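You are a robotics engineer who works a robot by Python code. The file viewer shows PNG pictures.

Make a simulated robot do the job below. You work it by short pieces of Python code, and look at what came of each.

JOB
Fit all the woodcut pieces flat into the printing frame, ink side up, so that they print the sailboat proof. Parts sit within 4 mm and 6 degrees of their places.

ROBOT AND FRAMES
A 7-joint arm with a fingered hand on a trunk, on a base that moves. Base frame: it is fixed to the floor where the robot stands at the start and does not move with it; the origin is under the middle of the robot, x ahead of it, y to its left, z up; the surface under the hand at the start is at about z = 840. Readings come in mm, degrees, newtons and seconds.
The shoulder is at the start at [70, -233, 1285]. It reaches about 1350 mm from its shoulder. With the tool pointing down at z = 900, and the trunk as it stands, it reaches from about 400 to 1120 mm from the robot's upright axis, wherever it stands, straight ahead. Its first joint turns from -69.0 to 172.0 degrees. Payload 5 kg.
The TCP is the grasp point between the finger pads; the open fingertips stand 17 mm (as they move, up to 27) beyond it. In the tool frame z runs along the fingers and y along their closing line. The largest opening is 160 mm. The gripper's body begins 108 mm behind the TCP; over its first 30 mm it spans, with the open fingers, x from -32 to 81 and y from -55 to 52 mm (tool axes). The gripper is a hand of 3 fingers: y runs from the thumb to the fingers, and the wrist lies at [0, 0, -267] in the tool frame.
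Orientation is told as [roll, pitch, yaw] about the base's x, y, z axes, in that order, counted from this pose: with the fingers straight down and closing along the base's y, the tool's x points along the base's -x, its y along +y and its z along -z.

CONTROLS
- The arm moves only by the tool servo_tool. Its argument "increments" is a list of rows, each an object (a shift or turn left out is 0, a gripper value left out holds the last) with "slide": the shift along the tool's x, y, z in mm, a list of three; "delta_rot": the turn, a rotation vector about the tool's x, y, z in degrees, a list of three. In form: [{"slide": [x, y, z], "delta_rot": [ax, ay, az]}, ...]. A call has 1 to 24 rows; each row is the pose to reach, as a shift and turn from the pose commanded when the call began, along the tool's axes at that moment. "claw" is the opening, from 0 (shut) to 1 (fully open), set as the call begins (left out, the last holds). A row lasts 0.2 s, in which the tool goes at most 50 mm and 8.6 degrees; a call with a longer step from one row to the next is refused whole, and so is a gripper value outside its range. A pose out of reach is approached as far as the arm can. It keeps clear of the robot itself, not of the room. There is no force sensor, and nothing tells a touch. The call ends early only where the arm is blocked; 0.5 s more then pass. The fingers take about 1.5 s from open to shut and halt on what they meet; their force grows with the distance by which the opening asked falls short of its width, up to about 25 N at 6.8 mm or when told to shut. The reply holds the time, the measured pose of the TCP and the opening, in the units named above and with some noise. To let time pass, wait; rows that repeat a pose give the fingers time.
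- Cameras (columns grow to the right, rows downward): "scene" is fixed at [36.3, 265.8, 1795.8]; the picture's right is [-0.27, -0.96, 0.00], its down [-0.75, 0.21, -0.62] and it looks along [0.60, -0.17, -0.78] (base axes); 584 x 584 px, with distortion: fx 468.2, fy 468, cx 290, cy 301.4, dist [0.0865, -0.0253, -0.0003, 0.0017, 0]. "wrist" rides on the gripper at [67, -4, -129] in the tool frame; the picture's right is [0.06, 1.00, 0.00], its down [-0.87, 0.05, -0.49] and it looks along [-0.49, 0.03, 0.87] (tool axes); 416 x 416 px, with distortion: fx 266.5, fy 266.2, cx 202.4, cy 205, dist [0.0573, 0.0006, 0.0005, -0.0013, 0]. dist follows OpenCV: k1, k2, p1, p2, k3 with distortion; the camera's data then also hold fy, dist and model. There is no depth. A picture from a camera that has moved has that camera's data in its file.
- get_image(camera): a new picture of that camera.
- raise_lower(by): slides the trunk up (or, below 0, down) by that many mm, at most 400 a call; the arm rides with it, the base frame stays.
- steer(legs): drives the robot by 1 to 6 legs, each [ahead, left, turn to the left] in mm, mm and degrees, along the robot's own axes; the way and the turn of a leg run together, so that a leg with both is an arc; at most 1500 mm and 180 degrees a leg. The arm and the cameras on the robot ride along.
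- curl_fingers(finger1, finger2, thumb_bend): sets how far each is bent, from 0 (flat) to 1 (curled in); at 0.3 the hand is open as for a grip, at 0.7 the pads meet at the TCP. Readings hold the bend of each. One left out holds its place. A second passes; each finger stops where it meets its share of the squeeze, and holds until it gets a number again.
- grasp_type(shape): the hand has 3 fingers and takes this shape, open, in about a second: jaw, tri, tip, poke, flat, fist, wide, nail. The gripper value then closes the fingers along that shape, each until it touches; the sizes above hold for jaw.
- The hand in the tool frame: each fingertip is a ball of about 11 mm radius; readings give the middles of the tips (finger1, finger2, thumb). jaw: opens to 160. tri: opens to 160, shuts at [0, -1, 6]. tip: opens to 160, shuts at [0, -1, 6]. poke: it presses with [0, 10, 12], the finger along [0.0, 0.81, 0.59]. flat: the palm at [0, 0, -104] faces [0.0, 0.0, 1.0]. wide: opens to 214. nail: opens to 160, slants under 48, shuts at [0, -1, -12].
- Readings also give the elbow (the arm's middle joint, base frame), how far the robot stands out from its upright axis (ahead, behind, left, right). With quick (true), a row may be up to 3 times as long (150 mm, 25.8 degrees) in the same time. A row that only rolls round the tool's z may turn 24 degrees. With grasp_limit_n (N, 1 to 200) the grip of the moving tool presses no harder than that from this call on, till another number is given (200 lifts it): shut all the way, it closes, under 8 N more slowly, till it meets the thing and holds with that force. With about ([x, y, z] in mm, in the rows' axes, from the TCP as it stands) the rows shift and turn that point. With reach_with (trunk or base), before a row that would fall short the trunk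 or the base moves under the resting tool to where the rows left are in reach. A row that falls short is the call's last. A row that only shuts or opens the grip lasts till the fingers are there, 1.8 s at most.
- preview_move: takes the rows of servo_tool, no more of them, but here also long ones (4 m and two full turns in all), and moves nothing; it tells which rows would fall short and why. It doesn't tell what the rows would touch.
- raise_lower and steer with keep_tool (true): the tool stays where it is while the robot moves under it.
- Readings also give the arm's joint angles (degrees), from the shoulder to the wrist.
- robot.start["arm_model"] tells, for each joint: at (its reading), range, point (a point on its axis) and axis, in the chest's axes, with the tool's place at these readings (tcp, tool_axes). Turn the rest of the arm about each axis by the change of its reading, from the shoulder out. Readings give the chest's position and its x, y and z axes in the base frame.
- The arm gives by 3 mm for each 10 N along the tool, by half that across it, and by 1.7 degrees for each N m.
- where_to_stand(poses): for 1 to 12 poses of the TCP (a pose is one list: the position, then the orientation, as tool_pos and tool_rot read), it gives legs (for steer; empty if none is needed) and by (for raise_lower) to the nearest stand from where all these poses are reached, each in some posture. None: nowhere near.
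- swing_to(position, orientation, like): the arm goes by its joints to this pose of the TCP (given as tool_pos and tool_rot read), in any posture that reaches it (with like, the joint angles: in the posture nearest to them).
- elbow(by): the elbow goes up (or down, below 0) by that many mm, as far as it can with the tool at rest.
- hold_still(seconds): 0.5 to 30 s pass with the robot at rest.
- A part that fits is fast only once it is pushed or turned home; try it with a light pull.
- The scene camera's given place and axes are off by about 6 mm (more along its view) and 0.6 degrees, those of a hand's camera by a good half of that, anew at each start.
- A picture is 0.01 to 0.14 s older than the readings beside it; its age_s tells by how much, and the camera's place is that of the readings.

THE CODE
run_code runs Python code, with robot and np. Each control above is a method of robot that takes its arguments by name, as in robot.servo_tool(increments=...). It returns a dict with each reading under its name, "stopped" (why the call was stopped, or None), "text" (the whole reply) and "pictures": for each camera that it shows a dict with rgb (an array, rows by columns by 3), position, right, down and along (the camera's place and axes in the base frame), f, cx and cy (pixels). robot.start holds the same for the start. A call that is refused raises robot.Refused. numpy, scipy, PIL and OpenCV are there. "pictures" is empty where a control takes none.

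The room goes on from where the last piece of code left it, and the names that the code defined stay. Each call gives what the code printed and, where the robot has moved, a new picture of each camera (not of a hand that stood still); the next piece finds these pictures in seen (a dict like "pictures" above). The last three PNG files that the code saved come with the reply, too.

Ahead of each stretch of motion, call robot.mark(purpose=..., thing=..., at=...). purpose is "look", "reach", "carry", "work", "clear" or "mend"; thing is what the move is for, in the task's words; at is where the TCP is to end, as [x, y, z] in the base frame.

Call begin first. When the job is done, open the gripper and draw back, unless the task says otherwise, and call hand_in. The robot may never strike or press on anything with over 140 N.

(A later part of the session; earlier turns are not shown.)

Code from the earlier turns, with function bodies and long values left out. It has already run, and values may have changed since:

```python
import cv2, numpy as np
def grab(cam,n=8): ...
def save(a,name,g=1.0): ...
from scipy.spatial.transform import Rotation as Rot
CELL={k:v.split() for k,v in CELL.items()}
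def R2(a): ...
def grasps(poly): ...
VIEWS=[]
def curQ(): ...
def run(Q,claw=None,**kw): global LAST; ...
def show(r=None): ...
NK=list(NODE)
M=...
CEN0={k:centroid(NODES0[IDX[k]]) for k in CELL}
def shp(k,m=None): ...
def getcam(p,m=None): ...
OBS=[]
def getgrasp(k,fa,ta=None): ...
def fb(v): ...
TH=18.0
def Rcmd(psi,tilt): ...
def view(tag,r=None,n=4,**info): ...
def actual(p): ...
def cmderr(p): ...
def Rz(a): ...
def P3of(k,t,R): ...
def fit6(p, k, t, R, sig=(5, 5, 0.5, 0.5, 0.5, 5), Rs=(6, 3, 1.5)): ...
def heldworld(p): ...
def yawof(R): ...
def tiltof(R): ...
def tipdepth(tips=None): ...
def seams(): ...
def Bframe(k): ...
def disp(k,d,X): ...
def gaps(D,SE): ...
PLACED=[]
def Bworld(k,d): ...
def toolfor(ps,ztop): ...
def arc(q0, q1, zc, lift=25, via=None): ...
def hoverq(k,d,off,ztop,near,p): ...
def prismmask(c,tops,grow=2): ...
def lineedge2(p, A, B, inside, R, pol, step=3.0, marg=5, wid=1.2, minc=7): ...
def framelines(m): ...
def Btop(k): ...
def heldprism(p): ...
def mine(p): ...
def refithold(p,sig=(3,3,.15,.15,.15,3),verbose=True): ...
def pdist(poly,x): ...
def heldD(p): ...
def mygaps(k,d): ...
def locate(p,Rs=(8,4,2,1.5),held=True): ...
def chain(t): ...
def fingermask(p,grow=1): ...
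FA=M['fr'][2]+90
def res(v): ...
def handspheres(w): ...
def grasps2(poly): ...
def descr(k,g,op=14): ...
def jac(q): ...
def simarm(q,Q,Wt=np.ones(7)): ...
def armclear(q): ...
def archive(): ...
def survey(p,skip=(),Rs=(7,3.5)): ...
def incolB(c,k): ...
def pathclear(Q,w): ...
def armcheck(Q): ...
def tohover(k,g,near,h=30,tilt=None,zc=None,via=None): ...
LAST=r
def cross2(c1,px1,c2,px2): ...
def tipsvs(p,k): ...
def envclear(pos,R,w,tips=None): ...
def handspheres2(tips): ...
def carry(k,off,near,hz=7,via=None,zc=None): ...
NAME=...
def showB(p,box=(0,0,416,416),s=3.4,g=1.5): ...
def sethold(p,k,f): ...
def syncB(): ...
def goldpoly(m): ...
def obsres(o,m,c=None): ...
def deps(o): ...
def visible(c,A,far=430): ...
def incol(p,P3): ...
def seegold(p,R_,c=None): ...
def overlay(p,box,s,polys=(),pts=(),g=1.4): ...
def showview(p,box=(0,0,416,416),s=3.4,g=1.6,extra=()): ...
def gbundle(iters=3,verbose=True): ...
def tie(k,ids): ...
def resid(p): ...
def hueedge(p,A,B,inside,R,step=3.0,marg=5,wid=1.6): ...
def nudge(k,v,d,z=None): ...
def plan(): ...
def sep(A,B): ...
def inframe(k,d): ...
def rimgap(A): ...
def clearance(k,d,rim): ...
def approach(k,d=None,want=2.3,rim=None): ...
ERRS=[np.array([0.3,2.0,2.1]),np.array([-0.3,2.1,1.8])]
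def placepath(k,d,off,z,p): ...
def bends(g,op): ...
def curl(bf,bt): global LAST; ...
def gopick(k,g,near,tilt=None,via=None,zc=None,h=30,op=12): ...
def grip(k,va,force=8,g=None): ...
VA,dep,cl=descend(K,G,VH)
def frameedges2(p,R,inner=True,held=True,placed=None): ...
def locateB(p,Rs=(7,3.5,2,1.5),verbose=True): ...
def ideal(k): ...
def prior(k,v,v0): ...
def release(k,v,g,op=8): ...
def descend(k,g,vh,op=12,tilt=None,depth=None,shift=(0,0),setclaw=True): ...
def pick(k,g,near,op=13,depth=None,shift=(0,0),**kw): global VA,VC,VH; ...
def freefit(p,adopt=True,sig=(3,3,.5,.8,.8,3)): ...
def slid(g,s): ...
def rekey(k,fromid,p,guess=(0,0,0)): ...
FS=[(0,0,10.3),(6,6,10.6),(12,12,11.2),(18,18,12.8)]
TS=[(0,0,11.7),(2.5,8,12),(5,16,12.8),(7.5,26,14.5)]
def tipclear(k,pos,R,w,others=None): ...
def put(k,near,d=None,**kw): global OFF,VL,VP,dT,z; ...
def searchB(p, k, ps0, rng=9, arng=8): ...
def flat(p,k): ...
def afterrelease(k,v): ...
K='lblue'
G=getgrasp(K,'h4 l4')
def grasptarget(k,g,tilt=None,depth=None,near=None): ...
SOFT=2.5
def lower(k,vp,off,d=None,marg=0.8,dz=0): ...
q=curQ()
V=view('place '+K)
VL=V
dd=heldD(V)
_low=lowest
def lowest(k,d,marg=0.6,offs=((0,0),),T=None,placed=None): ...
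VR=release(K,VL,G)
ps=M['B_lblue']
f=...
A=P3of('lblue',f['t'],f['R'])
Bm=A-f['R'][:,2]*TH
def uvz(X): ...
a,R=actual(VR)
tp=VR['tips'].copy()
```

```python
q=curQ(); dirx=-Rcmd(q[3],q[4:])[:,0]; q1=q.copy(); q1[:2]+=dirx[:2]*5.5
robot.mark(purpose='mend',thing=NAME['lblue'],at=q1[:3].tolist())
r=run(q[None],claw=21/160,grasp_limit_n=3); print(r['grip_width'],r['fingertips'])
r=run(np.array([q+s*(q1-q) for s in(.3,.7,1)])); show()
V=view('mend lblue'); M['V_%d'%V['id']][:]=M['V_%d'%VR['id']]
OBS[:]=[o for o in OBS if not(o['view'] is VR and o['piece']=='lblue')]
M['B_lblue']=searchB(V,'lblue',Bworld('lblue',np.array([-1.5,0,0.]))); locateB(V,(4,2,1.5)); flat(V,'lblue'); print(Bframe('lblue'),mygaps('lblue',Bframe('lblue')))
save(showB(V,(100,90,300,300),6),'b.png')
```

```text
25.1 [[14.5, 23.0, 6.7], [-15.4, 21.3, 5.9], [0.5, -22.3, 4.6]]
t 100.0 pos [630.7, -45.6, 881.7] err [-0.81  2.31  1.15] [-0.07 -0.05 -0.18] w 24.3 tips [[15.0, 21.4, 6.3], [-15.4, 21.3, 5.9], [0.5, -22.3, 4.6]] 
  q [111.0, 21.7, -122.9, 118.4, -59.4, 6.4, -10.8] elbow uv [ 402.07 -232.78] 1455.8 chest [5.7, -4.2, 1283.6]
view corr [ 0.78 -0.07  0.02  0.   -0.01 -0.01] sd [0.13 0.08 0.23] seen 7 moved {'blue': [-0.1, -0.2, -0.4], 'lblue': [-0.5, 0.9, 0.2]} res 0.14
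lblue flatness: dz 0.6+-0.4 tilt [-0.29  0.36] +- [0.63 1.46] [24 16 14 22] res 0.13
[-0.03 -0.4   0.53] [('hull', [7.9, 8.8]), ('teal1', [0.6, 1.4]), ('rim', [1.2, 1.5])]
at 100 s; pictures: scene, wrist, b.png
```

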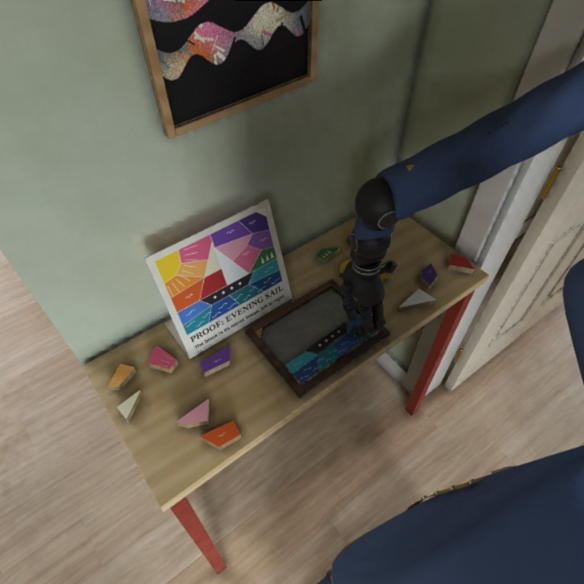

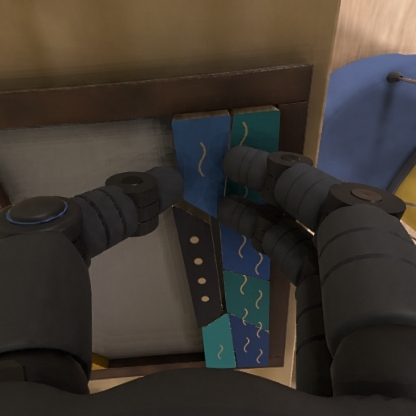

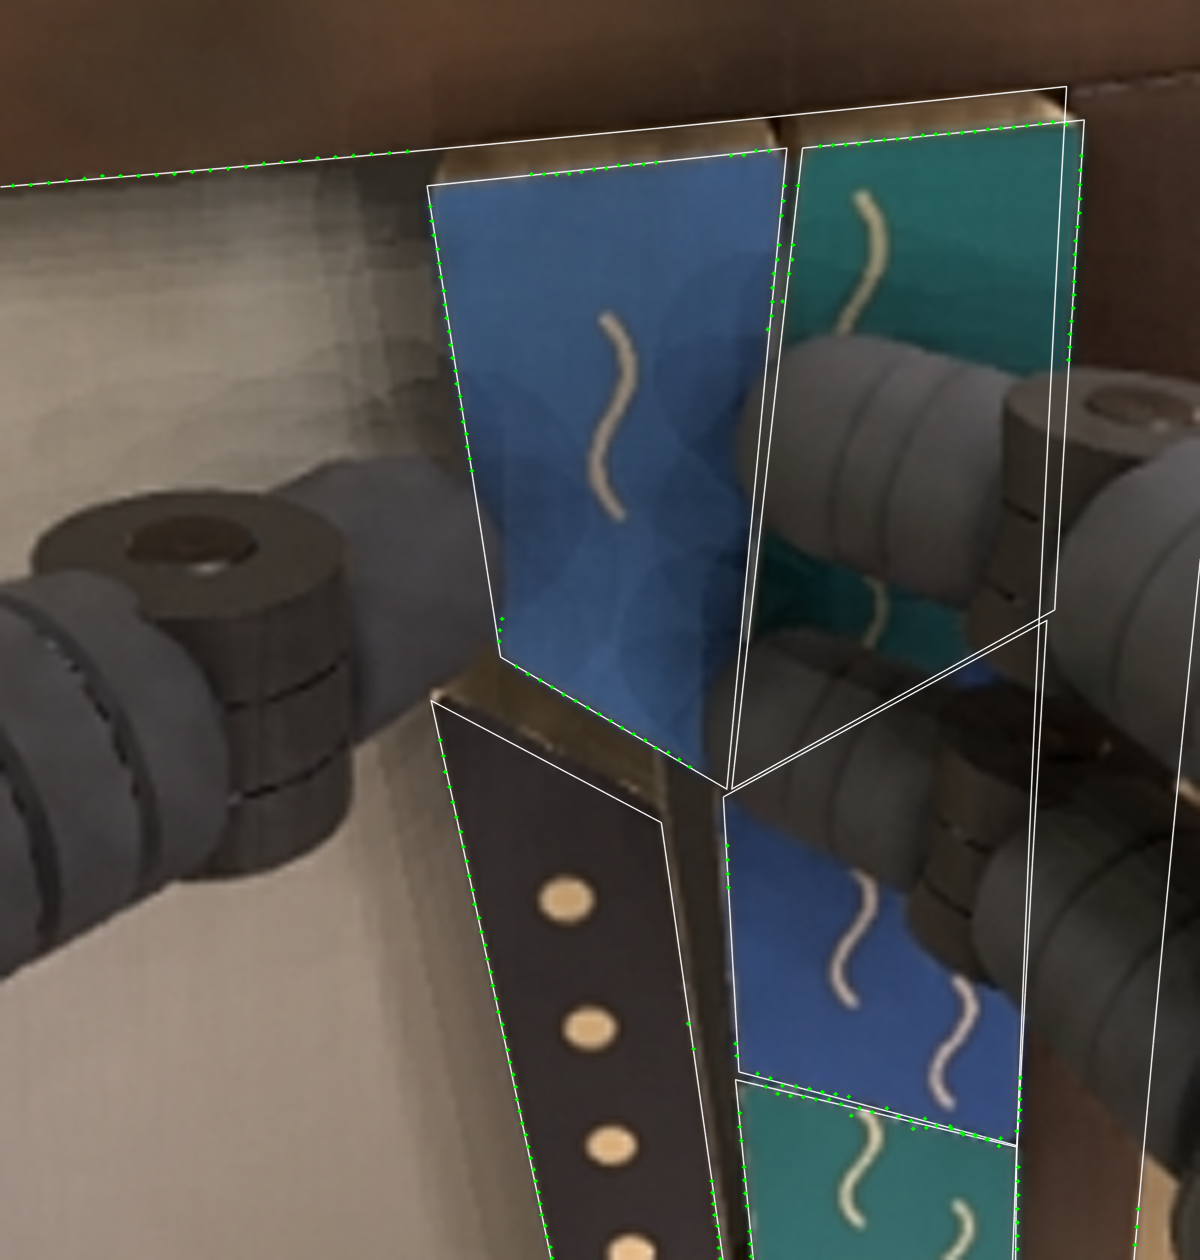

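```python
import inspect
print(CELL); print({k:np.round(M['nodes'][i],1).tolist() for i,k in enumerate(NK)})
from PIL import Image, ImageDraw
def layout(extra=(),s=4.2):
    W,H=int(290*s),int(230*s); im=Image.new('RGB',(W,H),'white'); d=ImageDraw.Draw(im)
    px=lambda P:[(W/2+a*s,H/2-b*s) for a,b in P]
    h=M['fd'][:2]/2; d.polygon(px([(-h[0],-h[1]),(h[0],-h[1]),(h[0],h[1]),(-h[0],h[1])]),outline='black')
    for k in CELL:
        A=inframe(k,Bframe(k) if k in PLACED else ideal(k)); d.polygon(px(A),fill=(190,200,255) if k in PLACED else None,outline='blue' if k in PLACED else 'gray'); d.text(px([CEN0[k]])[0],k,fill='black')
    for i,k in enumerate(NK): d.text(px([M['nodes'][i]])[0],k,fill='red')
    for c,r,col in extra:
        x,y=px([c])[0]; d.ellipse([x-r*s,y-r*s,x+r*s,y+r*s],outline=col)
    im.save('lay.png')
layout()
S=grab('scene'); save(S['rgb'].astype(np.uint8),'s.png') if False else None
im=Image.fromarray(np.clip(S['rgb'],0,255).astype(np.uint8)).resize((1168,1168),Image.BICUBIC); im.save('s.png')
save(showB(VIEWS[-1]),'b.png')
print({k:Bframe(k).round(1).tolist() for k in PLACED}); print({k:ideal(k).round(1).tolist() for k in CELL})
```

```text
{'yellow': ['TL', 't1', 's1', 's2', 'l1'], 'magenta': ['t1', 't2', 'm1', 'j1', 's1'], 'lorange': ['s1', 'j1', 'j2', 's2'], 'orange': ['l1', 's2', 'j2', 'l2'], 'redor': ['l2', 'j2', 'h1', 'l3'], 'red': ['j2', 'm3', 'm4', 'h1'], 'cream': ['m1', 'm3', 'j2'], 'white': ['m2', 'k5', 'm4'], 'purple1': ['t2', 't3', 'k1', 'm2'], 'dpurple': ['t3', 'c1', 'c2', 'r1', 'k1'], 'lpink': ['m2', 'k1', 'k2', 'k3'], 'purple2': ['k1', 'r1', 'r2', 'k4', 'k2'], 'pink': ['k3', 'k2', 'k4', 'k5'], 'green': ['k5', 'k4', 'r2', 'r3'], 'hull': ['h1', 'h2', 'h3', 'h4'], 'lblue': ['l3', 'h1', 'h4', 'l4'], 'teal1': ['l4', 'h4', 'b1', 'BL'], 'blue':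 ['h4', 'h5', 'b2', 'b1'], 'teal2': ['h5', 'h3', 'b3', 'b2'], 'navy': ['h3', 'r4', 'BR', 'b3'], 'teal3': ['h2', 'r3', 'r4', 'h3']}
{'TL': [120.0, 90.0], 't1': [71.7, 90.0], 't2': [4.8, 90.0], 't3': [-58.0, 90.0], 'c1': [-99.9, 90.0], 'c2': [-120.0, 70.1], 'r1': [-120.0, 40.1], 'r2': [-120.0, -0.1], 'r3': [-120.0, -30.1], 'r4': [-120.0, -60.1], 'BR': [-120.0, -90.0], 'b3': [-69.9, -90.0], 'b2': [-8.1, -90.0], 'b1': [69.9, -90.0], 'BL': [120.0, -90.0], 'l4': [120.0, -64.0], 'l3': [120.0, -30.2], 'l2': [120.0, 6.0], 'l1': [120.0, 40.1], 's1': [75.9, 61.8], 's2': [93.9, 45.0], 'm1': [4.9, 75.4], 'j1': [24.8, 43.2], 'j2': [44.1, 11.9], 'm3': [5.1, 11.5], 'm2': [4.9, 60.1], 'm4': [5.3, -30.1], 'h1': [70.0, -30.2], 'h2': [-60.0, -30.1], 'h3': [-40.0, -53.9], 'h4': [49.9, -53.9], 'h5': [7.9, -53.9], 'k1': [-80.1, 50.2], 'k2': [-62.4, 32.2], 'k3': [-21.6, 15.0], 'k4': [-90.1, 5.9], 'k5': [-48.2, -30.1]}
{'navy': [-1.0, -0.6, -0.1], 'teal3': [0.3, -0.4, -0.9], 'teal2': [-0.1, 0.6, 1.1], 'blue': [-0.2, 0.5, -0.6], 'teal1': [-0.0, -0.7, -0.2], 'hull': [-3.4, 5.1, 2.3], 'lblue': [-0.0, -0.4, 0.5]}
{'yellow': [-0.7, -0.6, 0.0], 'magenta': [-0.5, -0.6, 0.0], 'lorange': [-0.6, -0.5, 0.0], 'orange': [-0.6, -0.4, 0.0], 'redor': [-0.6, -0.3, 0.0], 'red': [-0.5, -0.3, 0.0], 'cream': [-0.5, -0.5, 0.0], 'white': [-0.4, -0.4, 0.0], 'purple1': [-0.3, -0.6, 0.0], 'dpurple': [-0.2, -0.6, 0.0], 'lpink': [-0.3, -0.5, 0.0], 'purple2': [-0.2, -0.5, 0.0], 'pink': [-0.3, -0.4, 0.0], 'green': [-0.2, -0.3, 0.0], 'hull': [-0.4, -0.2, 0.0], 'lblue': [-0.6, -0.2, 0.0], 'teal1': [-0.6, -0.1, 0.0], 'blue': [-0.5, -0.1, 0.0], 'teal2': [-0.4, -0.1, 0.0], 'navy': [-0.2, -0.1, 0.0], 'teal3': [-0.2, -0.2, 0.0]}
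at 100 s; pictures: lay.png, s.png, b.png
```

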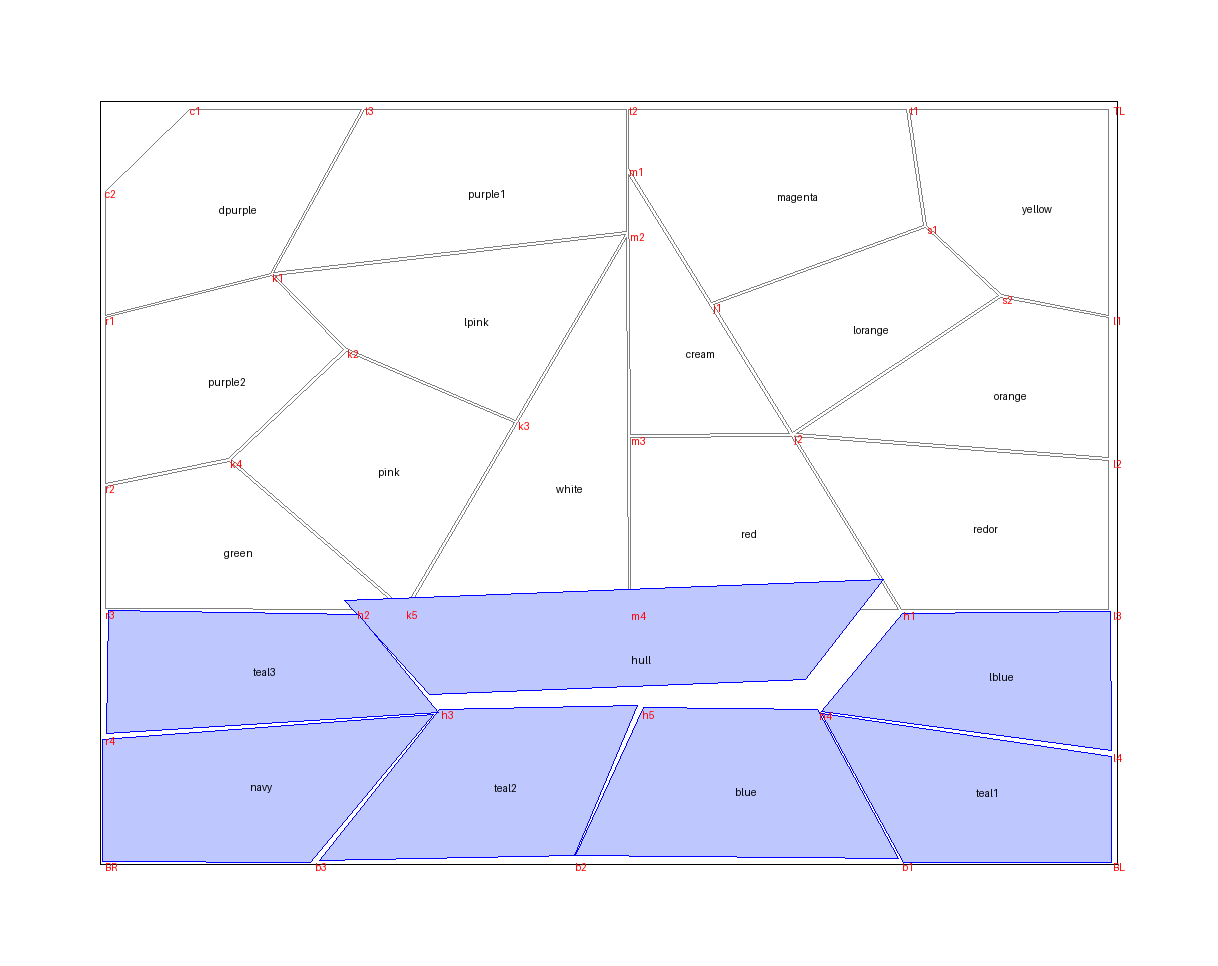

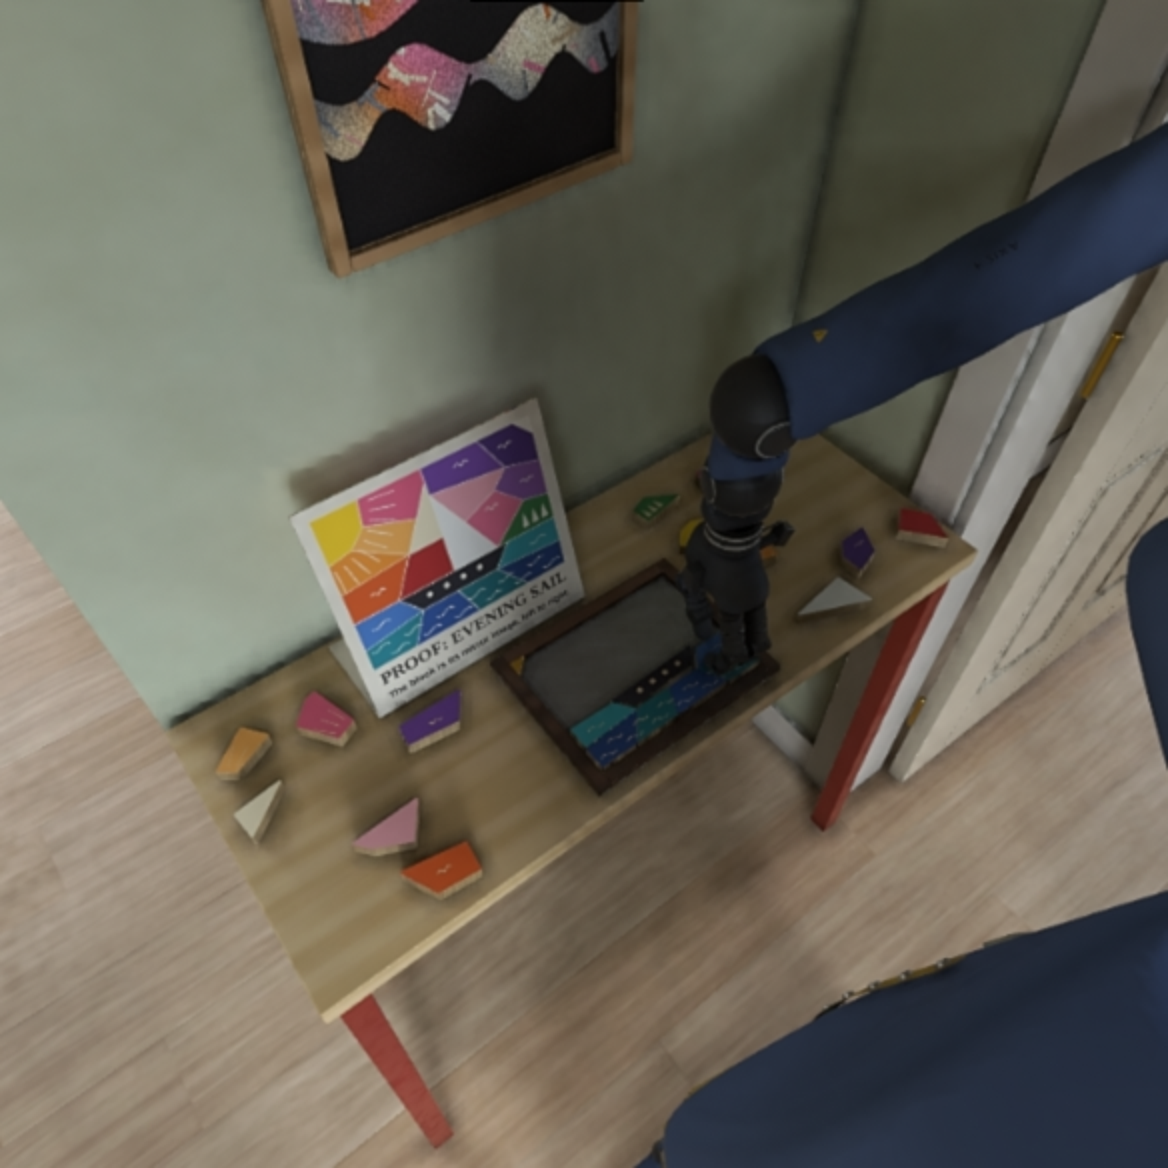

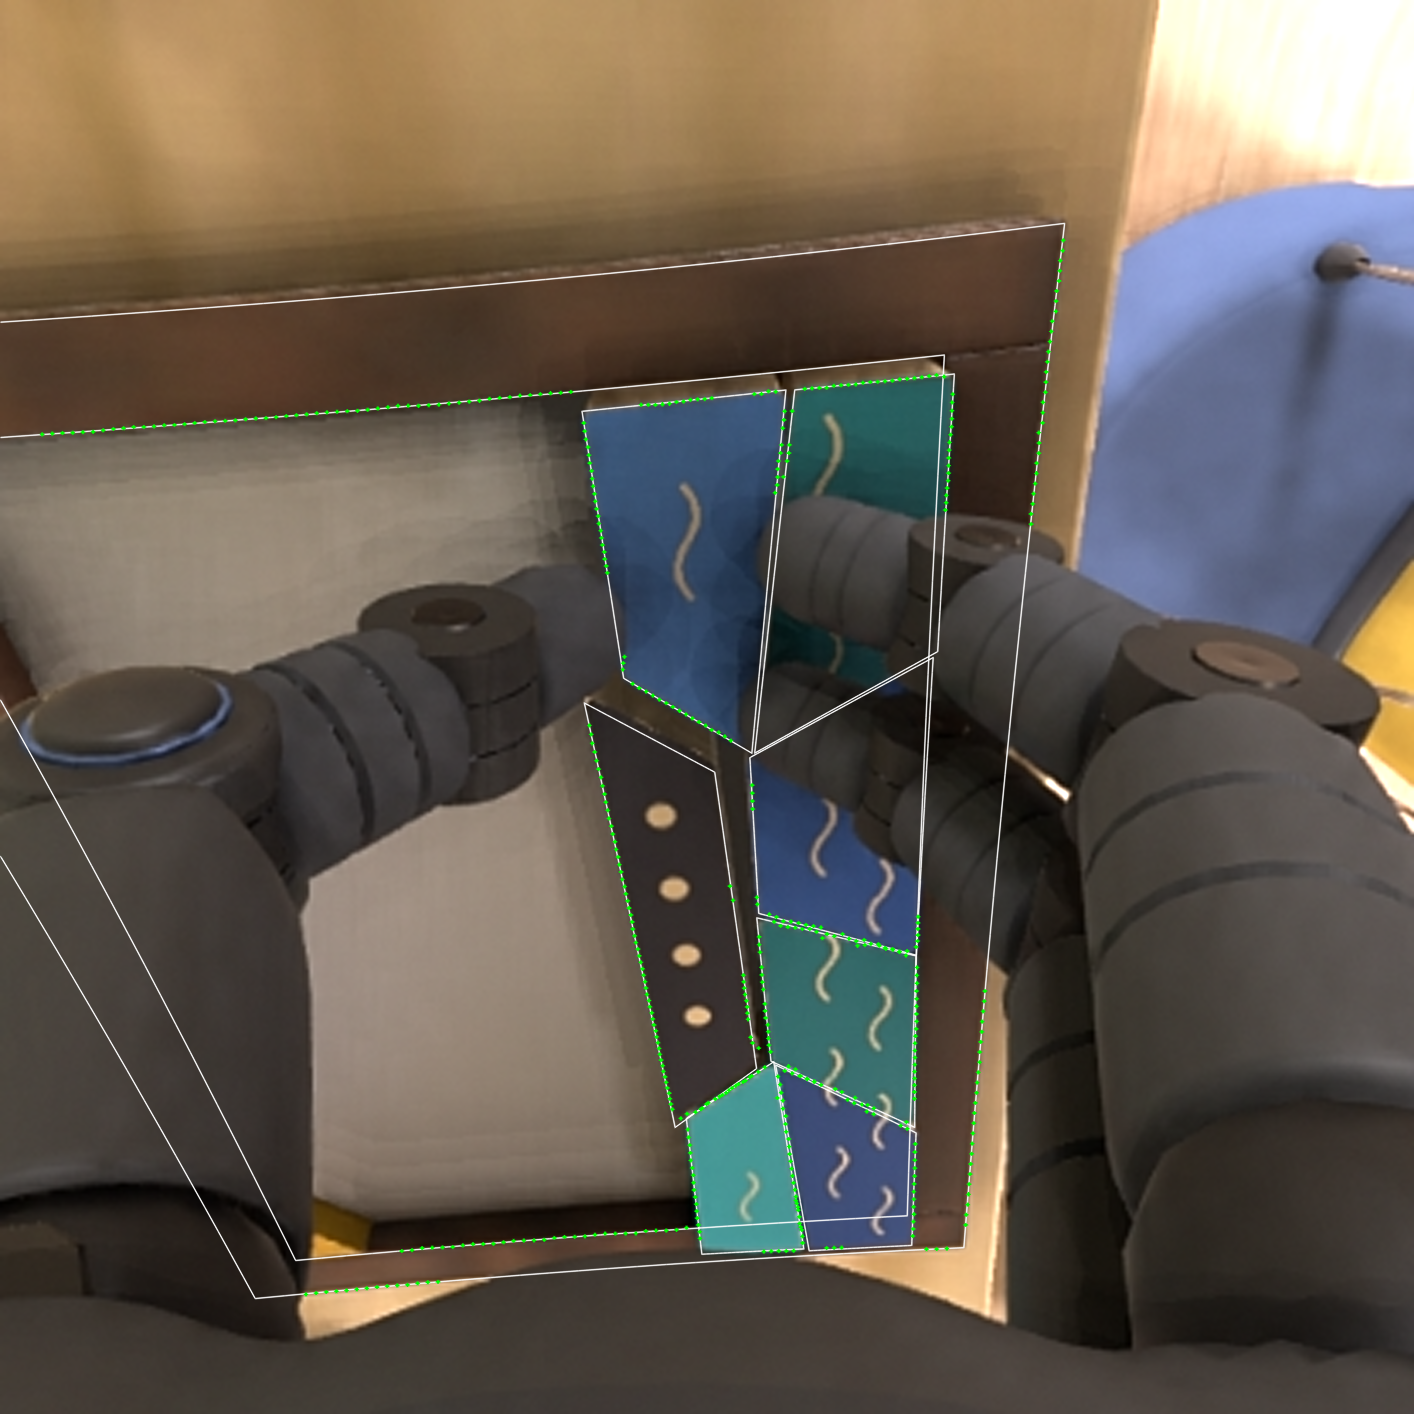

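```python
def ideal(k):
    half=M['nodes'][NK.index('TL')]; cl=M['fd'][:2]/2-half+M['d'][0]; e=(0.45-2*M['d'][0])/np.array([55.,36.])
    return np.r_[(1.15-cl)+e*(CEN0[k]+half-[33,17]),0.]
M['B_hull']=Bworld('hull',np.array([-1.5,5.1,2.3]))
print({k:ideal(k).round(1).tolist() for k in CELL if k not in PLACED})
for k in ['white','red','green','pink','redor']:
    for g in grasps(shp(k)): print(descr(k,g))
print(LAST['shape'],LAST['grip_width'],LAST['tool_pos'],LAST['joint angles'])
```

```text
{'yellow': [-1.2, -1.3, 0.0], 'magenta': [-0.9, -1.3, 0.0], 'lorange': [-1.0, -1.0, 0.0], 'orange': [-1.2, -0.9, 0.0], 'redor': [-1.2, -0.6, 0.0], 'red': [-0.9, -0.6, 0.0], 'cream': [-0.8, -1.0, 0.0], 'white': [-0.6, -0.7, 0.0], 'purple1': [-0.5, -1.3, 0.0], 'dpurple': [-0.2, -1.3, 0.0], 'lpink': [-0.5, -1.0, 0.0], 'purple2': [-0.2, -0.9, 0.0], 'pink': [-0.4, -0.7, 0.0], 'green': [-0.2, -0.6, 0.0]}
white    F m2-k5 T m4-m2 s 0 a [0 0] at 31 m 12.8 w 37 | pick 68 (151.9, 'casing') (28.9, 'dpurple') | place -31 (90.1, 'stand')
white    F m4-m2 T m2-k5 s 0 a [0 0] at 31 m 14.8 w 37 | pick -82 (184.3, 'casing') (33.3, 'orange') | place 180 (88.7, 'stand')
red      F m4-h1 T j2-m3 s 0 a [0 0] at 1 m 10.7 w 41 | pick 38 (-15.5, 'casing') (29.7, 'dpurple') | place 90 (79.4, 'stand')
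red      F j2-m3 T m4-h1 s 6 a [0 0] at 1 m 4.2 w 41 | pick 218 (-15.5, 'casing') (40.6, 'dpurple') | place -89 (80.7, 'stand')
red      F m3-m4 T h1-j2 s -2 a [0 0] at 31 m 5.4 w 53 | pick -52 (1.6, 'casing') (10.5, 'dpurple') | place 0 (114.0, 'stand')
green    F r3-k5 T k4-r2 s -7 a [0 0] at 11 m 6.0 w 34 | pick 101 (1.6, 'back') (5.4, 'yellow') | place 90 (83.1, 'stand')
pink     F k5-k3 T k2-k4 s 0 a [0 0] at 16 m 10.6 w 49 | pick 181 (7.9, 'back') (3.7, 'green') | place 149 (86.2, 'stand')
pink     F k4-k5 T k3-k2 s 0 a [0 0] at 18 m 11.9 w 45 | pick 81 (6.7, 'back') (27.9, 'yellow') | place 49 (79.3, 'stand')
pink     F k3-k2 T k4-k5 s -4 a [0 0] at 18 m 6.5 w 47 | pick -82 (9.3, 'back') (48.4, 'green') | place 247 (68.8, 'stand')
pink     F k2-k4 T k5-k3 s 5 a [0 0] at 16 m 3.7 w 51 | pick -15 (43.9, 'back') (2.4, 'green') | place -47 (76.7, 'stand')
redor    F l2-j2 T h1-l3 s 0 a [0 0] at 4 m 14.2 w 38 | pick 260 (149.9, 'stand') (-4.9, 'lpink') | place -94 (96.3, 'stand')
redor    F h1-l3 T l2-j2 s 6 a [0 0] at 4 m 8.1 w 38 | pick 84 (147.4, 'stand') (8.8, 'lpink') | place 90 (104.4, 'stand')
redor    F l3-l2 T j2-h1 s -2 a [0 0] at 32 m 2.7 w 62 | pick 174 (167.2, 'stand') (43.7, 'lpink') | place 180 (112.1, 'stand')
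jaw 24.3 [630.7, -45.6, 881.7] [111.0, 21.7, -122.9, 118.4, -59.4, 6.4, -10.8]
at 100 s; pictures: none, as the robot has not moved
```

```python
K='white'; G=getgrasp(K,'m2 k5'); pick(K,G,FA+68,op=12)
```

```text
7 rows; clear (140.1, 'stand') phi 68
t 102.2 pos [674.9, -224.6, 893.1] err [0.67 2.31 1.81] [ 0.1  -0.   -0.09] w 22.2 tips [[14.6, 21.2, 6.6], [-15.4, 21.3, 5.9], [0.7, -22.3, 3.9]] 
  q [112.2, 39.5, -125.4, 116.9, -64.1, 5.8, -16.2] elbow uv [ 513.86 -363.11] 1437.3 chest [5.6, -5.7, 1286.2]
['orange', 'white', 'dpurple'] [-0.35 -1.88  0.95  0.09  0.02 -0.01] [1.67 1.66 1.57]
clear (151.8, 'casing') (29.1, 'dpurple')
t 103.6 w 50.1 jaw err [-0.53  0.42 -1.11] depth [-0.46 -0.49 -1.14] side gaps [6.27 5.29 5.54] cmd err [0.17 2.36 2.52]
Traceback (most recent call last):
  File "code70", line 1, in <module>
    K='white'; G=getgrasp(K,'m2 k5'); pick(K,G,FA+68,op=12)
                                      ~~~~^^^^^^^^^^^^^^^^^
  File "code50", line 19, in pick
    assert dep.min()>-1.0 and dep.max()<6 and cl.min()>0.5
           ^^^^^^^^^^^^^^^^^^^^^^^^^^^^^^^^^^^^^^^^^^^^^^^
AssertionError
at 104 s; pictures: scene, wrist
```

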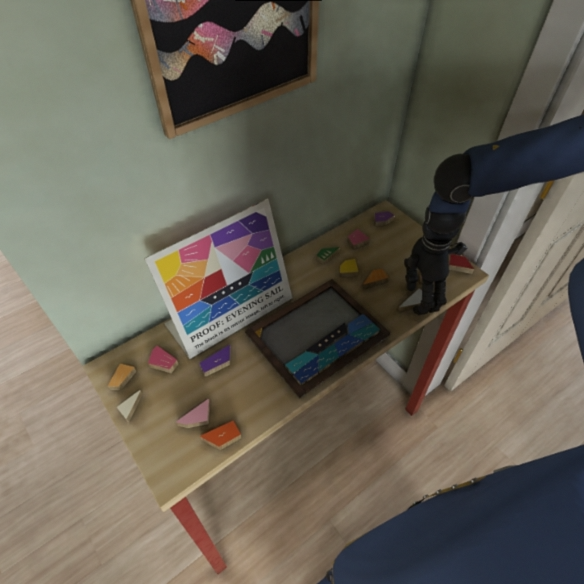

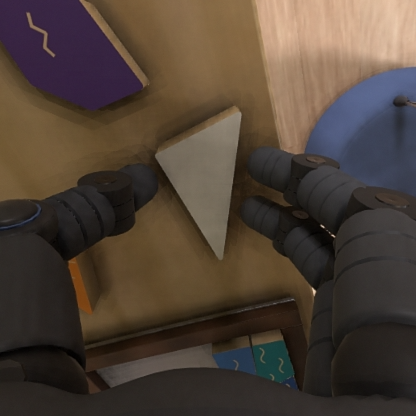

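```python
q=curQ(); q[2]-=3.5; r=run(q[None])
VC=grip(K,VA,g=G); save(showview(VC,extra=[P3of(K,*heldworld(VC))]),'a.png')
print(lowest(K,ideal(K)), approach(K))
```

```text
w 33.0 piece moved [ 1.83 -1.09 -0.32 -0.12 -0.02 -3.84] cnt [48 47 46] res 0.07 tips in piece [[-27.2, -0.1, -3.0], [-12.9, 25.9, -2.9], [27.6, -12.3, -2.3]] ['orange', 'dpurple']
approach offset [0.  7.5] clearance 2.4 over rim
(np.float64(876.0251314195694), 'hull') [0.  7.5]
at 105 s; pictures: scene, wrist, a.png
```

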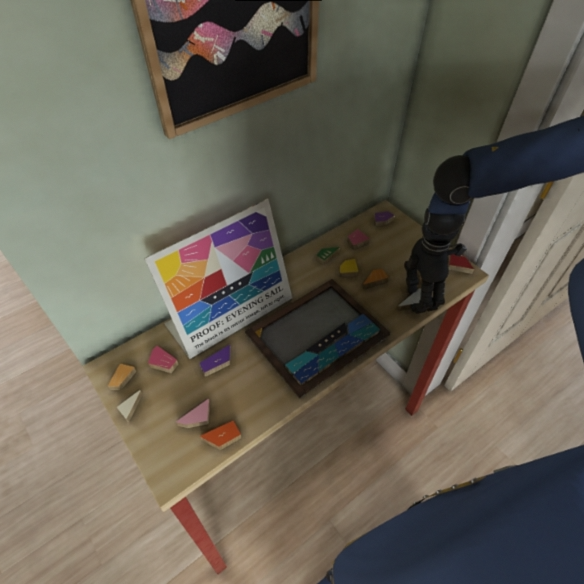

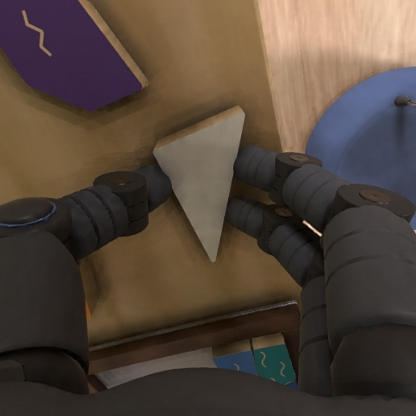

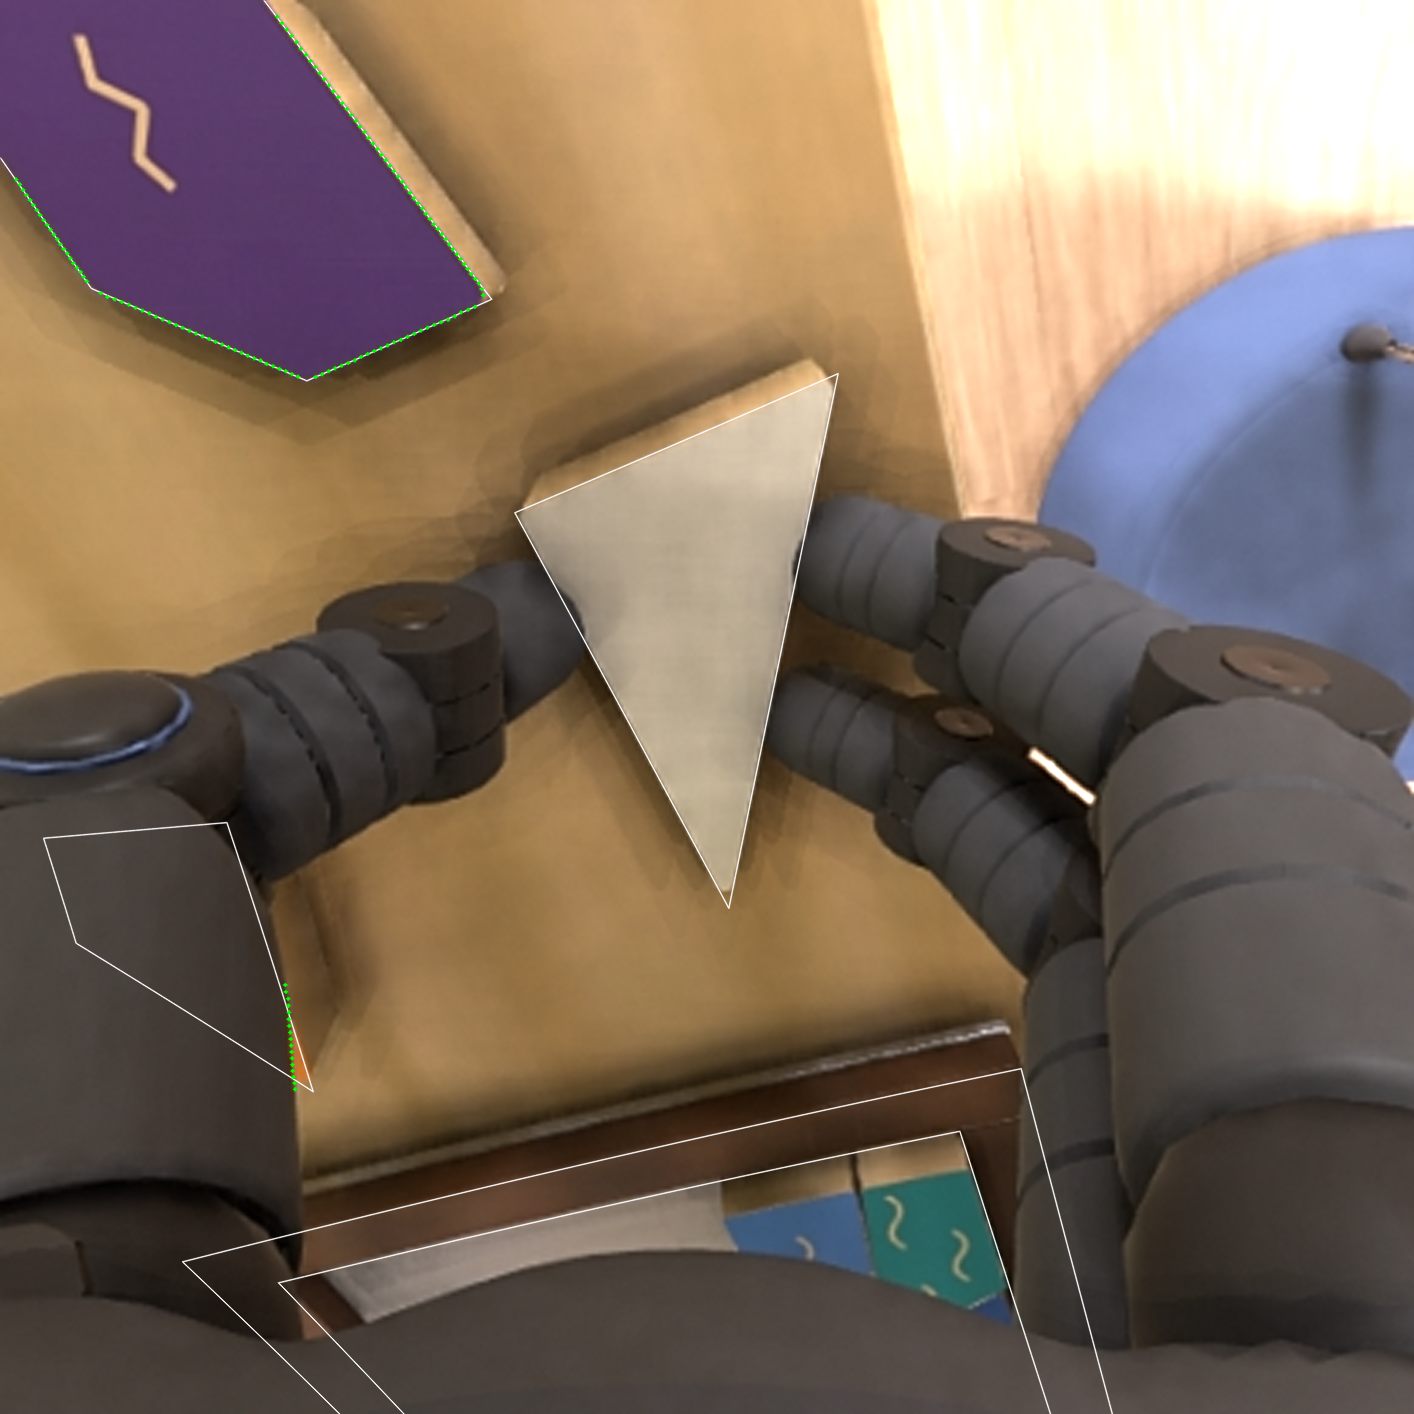

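```python
print(FS,TS)
keep=M['B_hull'].copy()
for dv,da in((5.1,2.3),(2,1.5),(0,1),(-0.3,0)):
    M['B_hull']=Bworld('hull',np.array([-1.0,dv,da])); z_,why=lowest(K,ideal(K),0.8); print(dv,z_-M['zb'][0],why)
M['B_hull']=keep
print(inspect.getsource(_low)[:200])
```

```text
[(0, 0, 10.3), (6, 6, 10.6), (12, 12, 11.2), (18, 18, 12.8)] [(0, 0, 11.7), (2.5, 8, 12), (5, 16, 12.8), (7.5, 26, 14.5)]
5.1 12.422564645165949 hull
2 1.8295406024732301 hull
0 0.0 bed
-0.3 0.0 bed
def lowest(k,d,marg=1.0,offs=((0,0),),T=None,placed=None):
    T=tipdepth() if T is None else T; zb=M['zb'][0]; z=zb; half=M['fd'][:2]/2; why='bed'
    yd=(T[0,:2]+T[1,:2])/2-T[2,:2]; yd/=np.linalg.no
at 105 s; pictures: none, as the robot has not moved
```

```python
OFF=np.array([0,8.5]); VP=carry(K,OFF,FA-31); freefit(VP); save(showB(VP),'b.png'); print({k:Bframe(k).round(1).tolist() for k in PLACED}, ideal(K)[:2]+OFF)
```

```text
14 rows; clear (90.0, 'stand') phi -26.441746398890075
t 108.7 pos [644.0, 61.5, 890.6] err [0.14 2.25 0.23] [-0.13  0.23  0.15] w 26.8 tips [[15.0, 23.9, 6.8], [-14.9, 20.8, 6.6], [-0.1, -25.0, 4.4]] 
  q [102.6, 14.5, -109.8, 110.5, -70.4, 5.6, 99.1] elbow uv [ 346.5  -170.83] 1393.6 chest [5.1, -2.4, 1286.0]
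in hand: change [-2.72 -2.56 -0.09 -0.    0.01 -2.65] cnt [49 49 44] res 0.10
view corr [-0.42  0.81  0.66 -0.04 -0.05 -0.03] sd [0.12 0.13 0.09] seen 7 moved {'navy': [0.5, -0.3, -0.4], 'teal2': [-0.2, 0.3, -0.4], 'blue': [0.2, 0.4, 0.5], 'lblue': [-0.1, 0.4, 0.3]} res 0.13
held (array([ 0.24,  5.14, -2.66]), np.float64(23.31522162659121), np.float64(0.18480731185667254)) cmd err [ 0.59  2.75 -0.01]
free fit [ 0.24  0.15 -0.95 -1.62 -0.96 -0.21] +- [0.13 0.12 0.35 1.58 0.44 0.16] res 0.05
tips in piece [[-28.7, 1.9, -2.2], [-15.6, 28.5, -2.4], [26.6, -7.7, -1.7]]
{'navy': [-0.6, -0.3, -0.5], 'teal3': [0.2, -0.5, -1.0], 'teal2': [-0.5, 0.5, 0.8], 'blue': [-0.5, 0.9, -0.1], 'teal1': [-0.1, -1.0, 0.0], 'hull': [-1.4, 5.1, 2.3], 'lblue': [-0.5, -0.4, 0.8]} [-0.63  7.8 ]
at 109 s; pictures: scene, wrist, b.png
```

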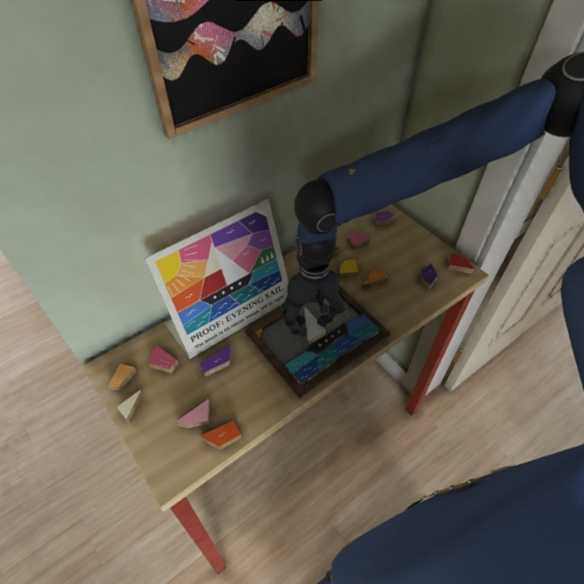

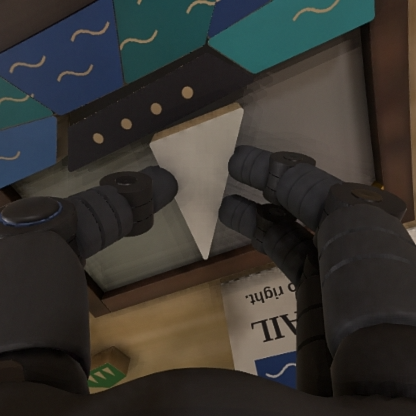

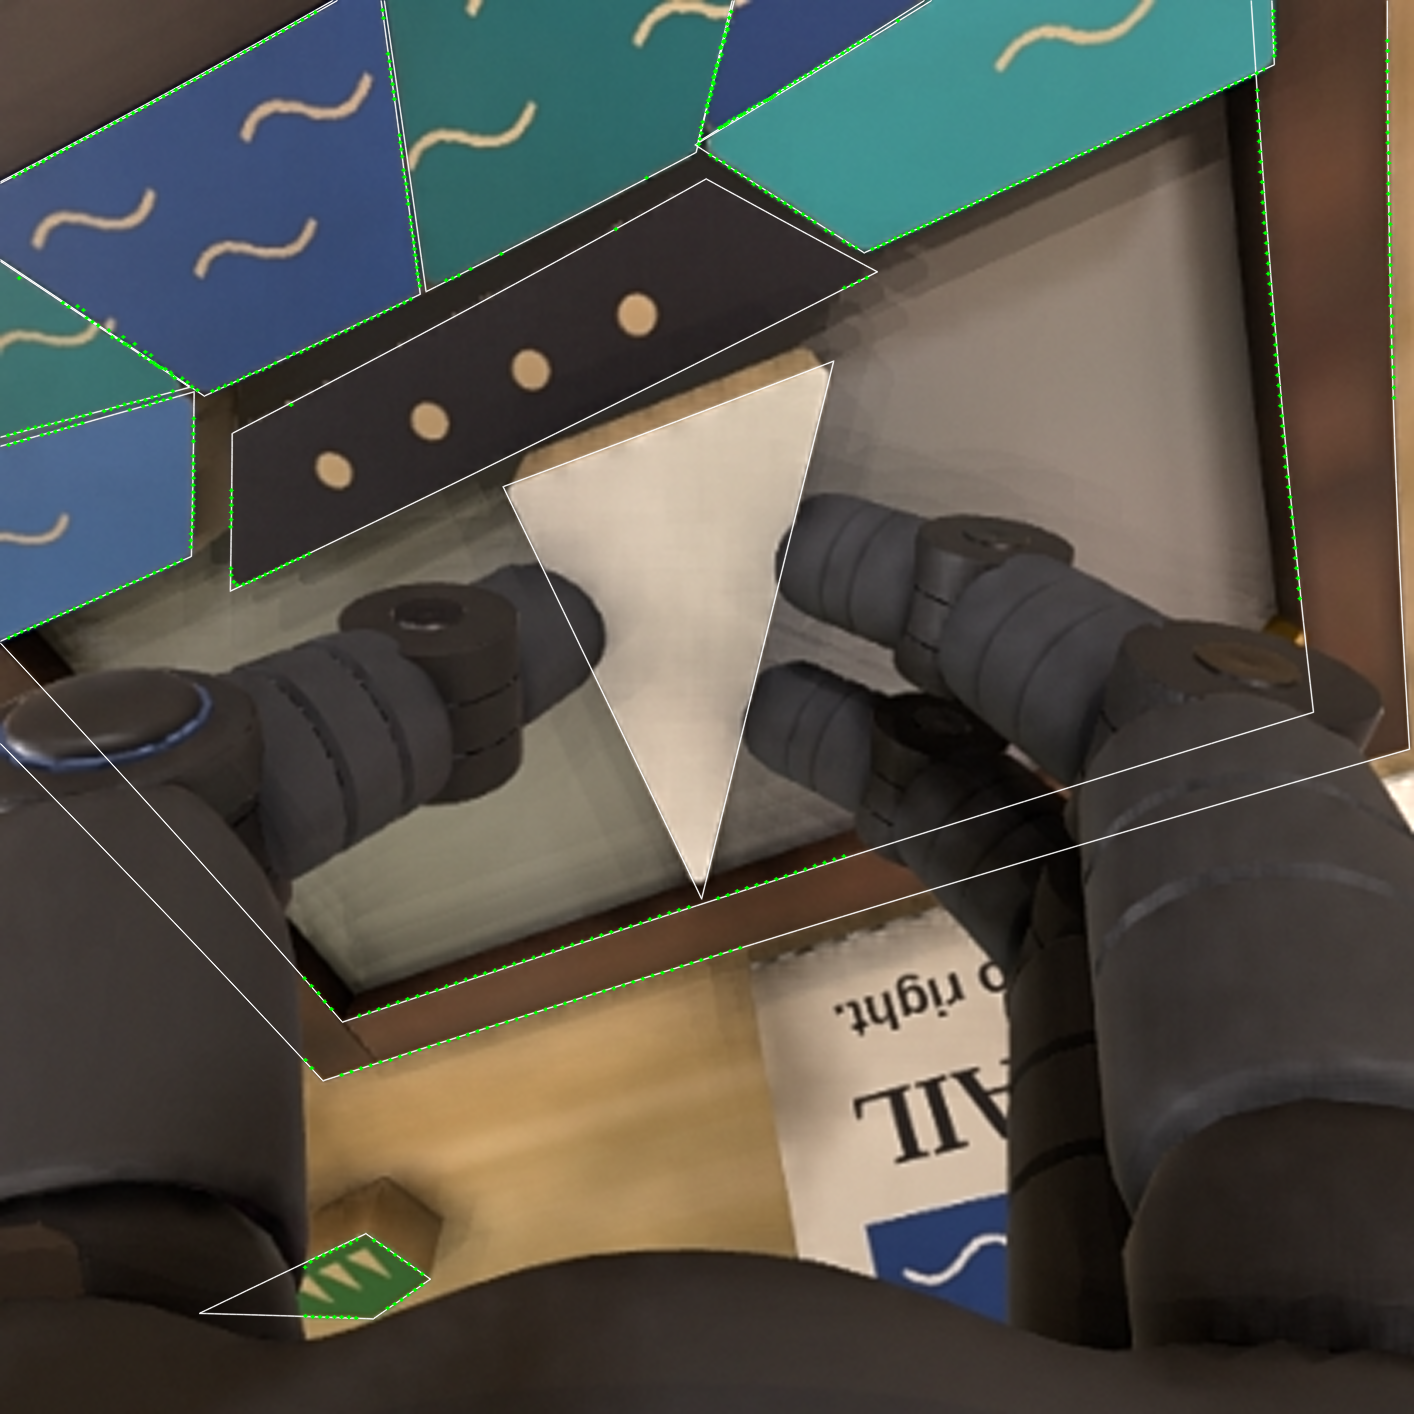

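```python
V_=view('hover '+K); M['V_%d'%V_['id']][:]=M['V_%d'%VP['id']]; refithold(V_); print(heldD(V_))
def lowerpush(k,vp,off,pushed,d=None,z=None,force=SOFT):
    if d is None: d=ideal(k)
    for n,dd in pushed.items(): M['B_'+n]=Bworld(n,np.array(dd,float))
    if z is None: z,why=lowest(k,d,0.8); z=max(z,M['zb'][0]+0.8); print('release height',z-M['zb'][0],why)
    Q,pos=placepath(k,d,off,z,vp); print(len(Q),'rows'); r=run(Q,grasp_limit_n=force)
    V=view('place '+k); M['V_%d'%V['id']][:]=M['V_%d'%vp['id']]; refithold(V); locateB(V,(4,2.5,1.5)); refithold(V,verbose=False)
    dd=heldD(V); print('t',r['t'],'w',r['grip_width'],'held',dd,mygaps(k,dd[0]),'cmd err',cmderr(V)[0]); freefit(V,adopt=False)
    return V,d,z
VP=V_; OFF=np.array([0,9.0])
VL,dT,z=lowerpush(K,VP,OFF,{'hull':[-0.5,-0.2,0]}); save(showB(VL),'b.png'); print({k:Bframe(k).round(1).tolist() for k in PLACED})
```

```text
in hand: change [ 0.01  0.   -0.04 -0.01 -0.02 -0.  ] cnt [49 48 44] res 0.07
(array([ 0.26,  5.3 , -2.73]), np.float64(22.788399287084076), np.float64(0.36403199749639054))
release height 0.7999999999999545 bed
10 rows
in hand: change [ 2.18 -0.38  0.   -0.    0.    1.74] cnt [31  0  5] res 0.06
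view corr [ 0.71  0.02  0.33 -0.04 -0.11  0.04] sd [0.07 0.09 0.1 ] seen 6 moved {'teal3': [-0.6, 0.6, 0.1], 'teal2': [-0.4, 0.2, -0.1], 'blue': [-0.2, 0.4, 0.0], 'hull': [0.9, -1.5, 0.8]} res 0.15
t 111.0 w 24.3 held (array([0.7 , 2.25, 1.46]), np.float64(2.616173658709272), np.float64(0.21805310071753012)) [('hull', [3.4, 2.8])] cmd err [0.82 2.63 2.94]
free fit [-0.78  0.26 -0.67 -0.72  3.95  0.68] +- [2.13 0.42 2.36 4.83 3.9  0.69] res 0.08
{'navy': [-0.6, -0.3, -0.5], 'teal3': [-0.6, -0.8, -0.9], 'teal2': [-0.8, 0.2, 0.7], 'blue': [-0.9, 0.9, -0.1], 'teal1': [-0.3, -0.8, 0.1], 'hull': [1.2, 0.0, 0.8], 'lblue': [-0.8, -0.3, 0.8]}
at 111 s; pictures: scene, wrist, b.png
```

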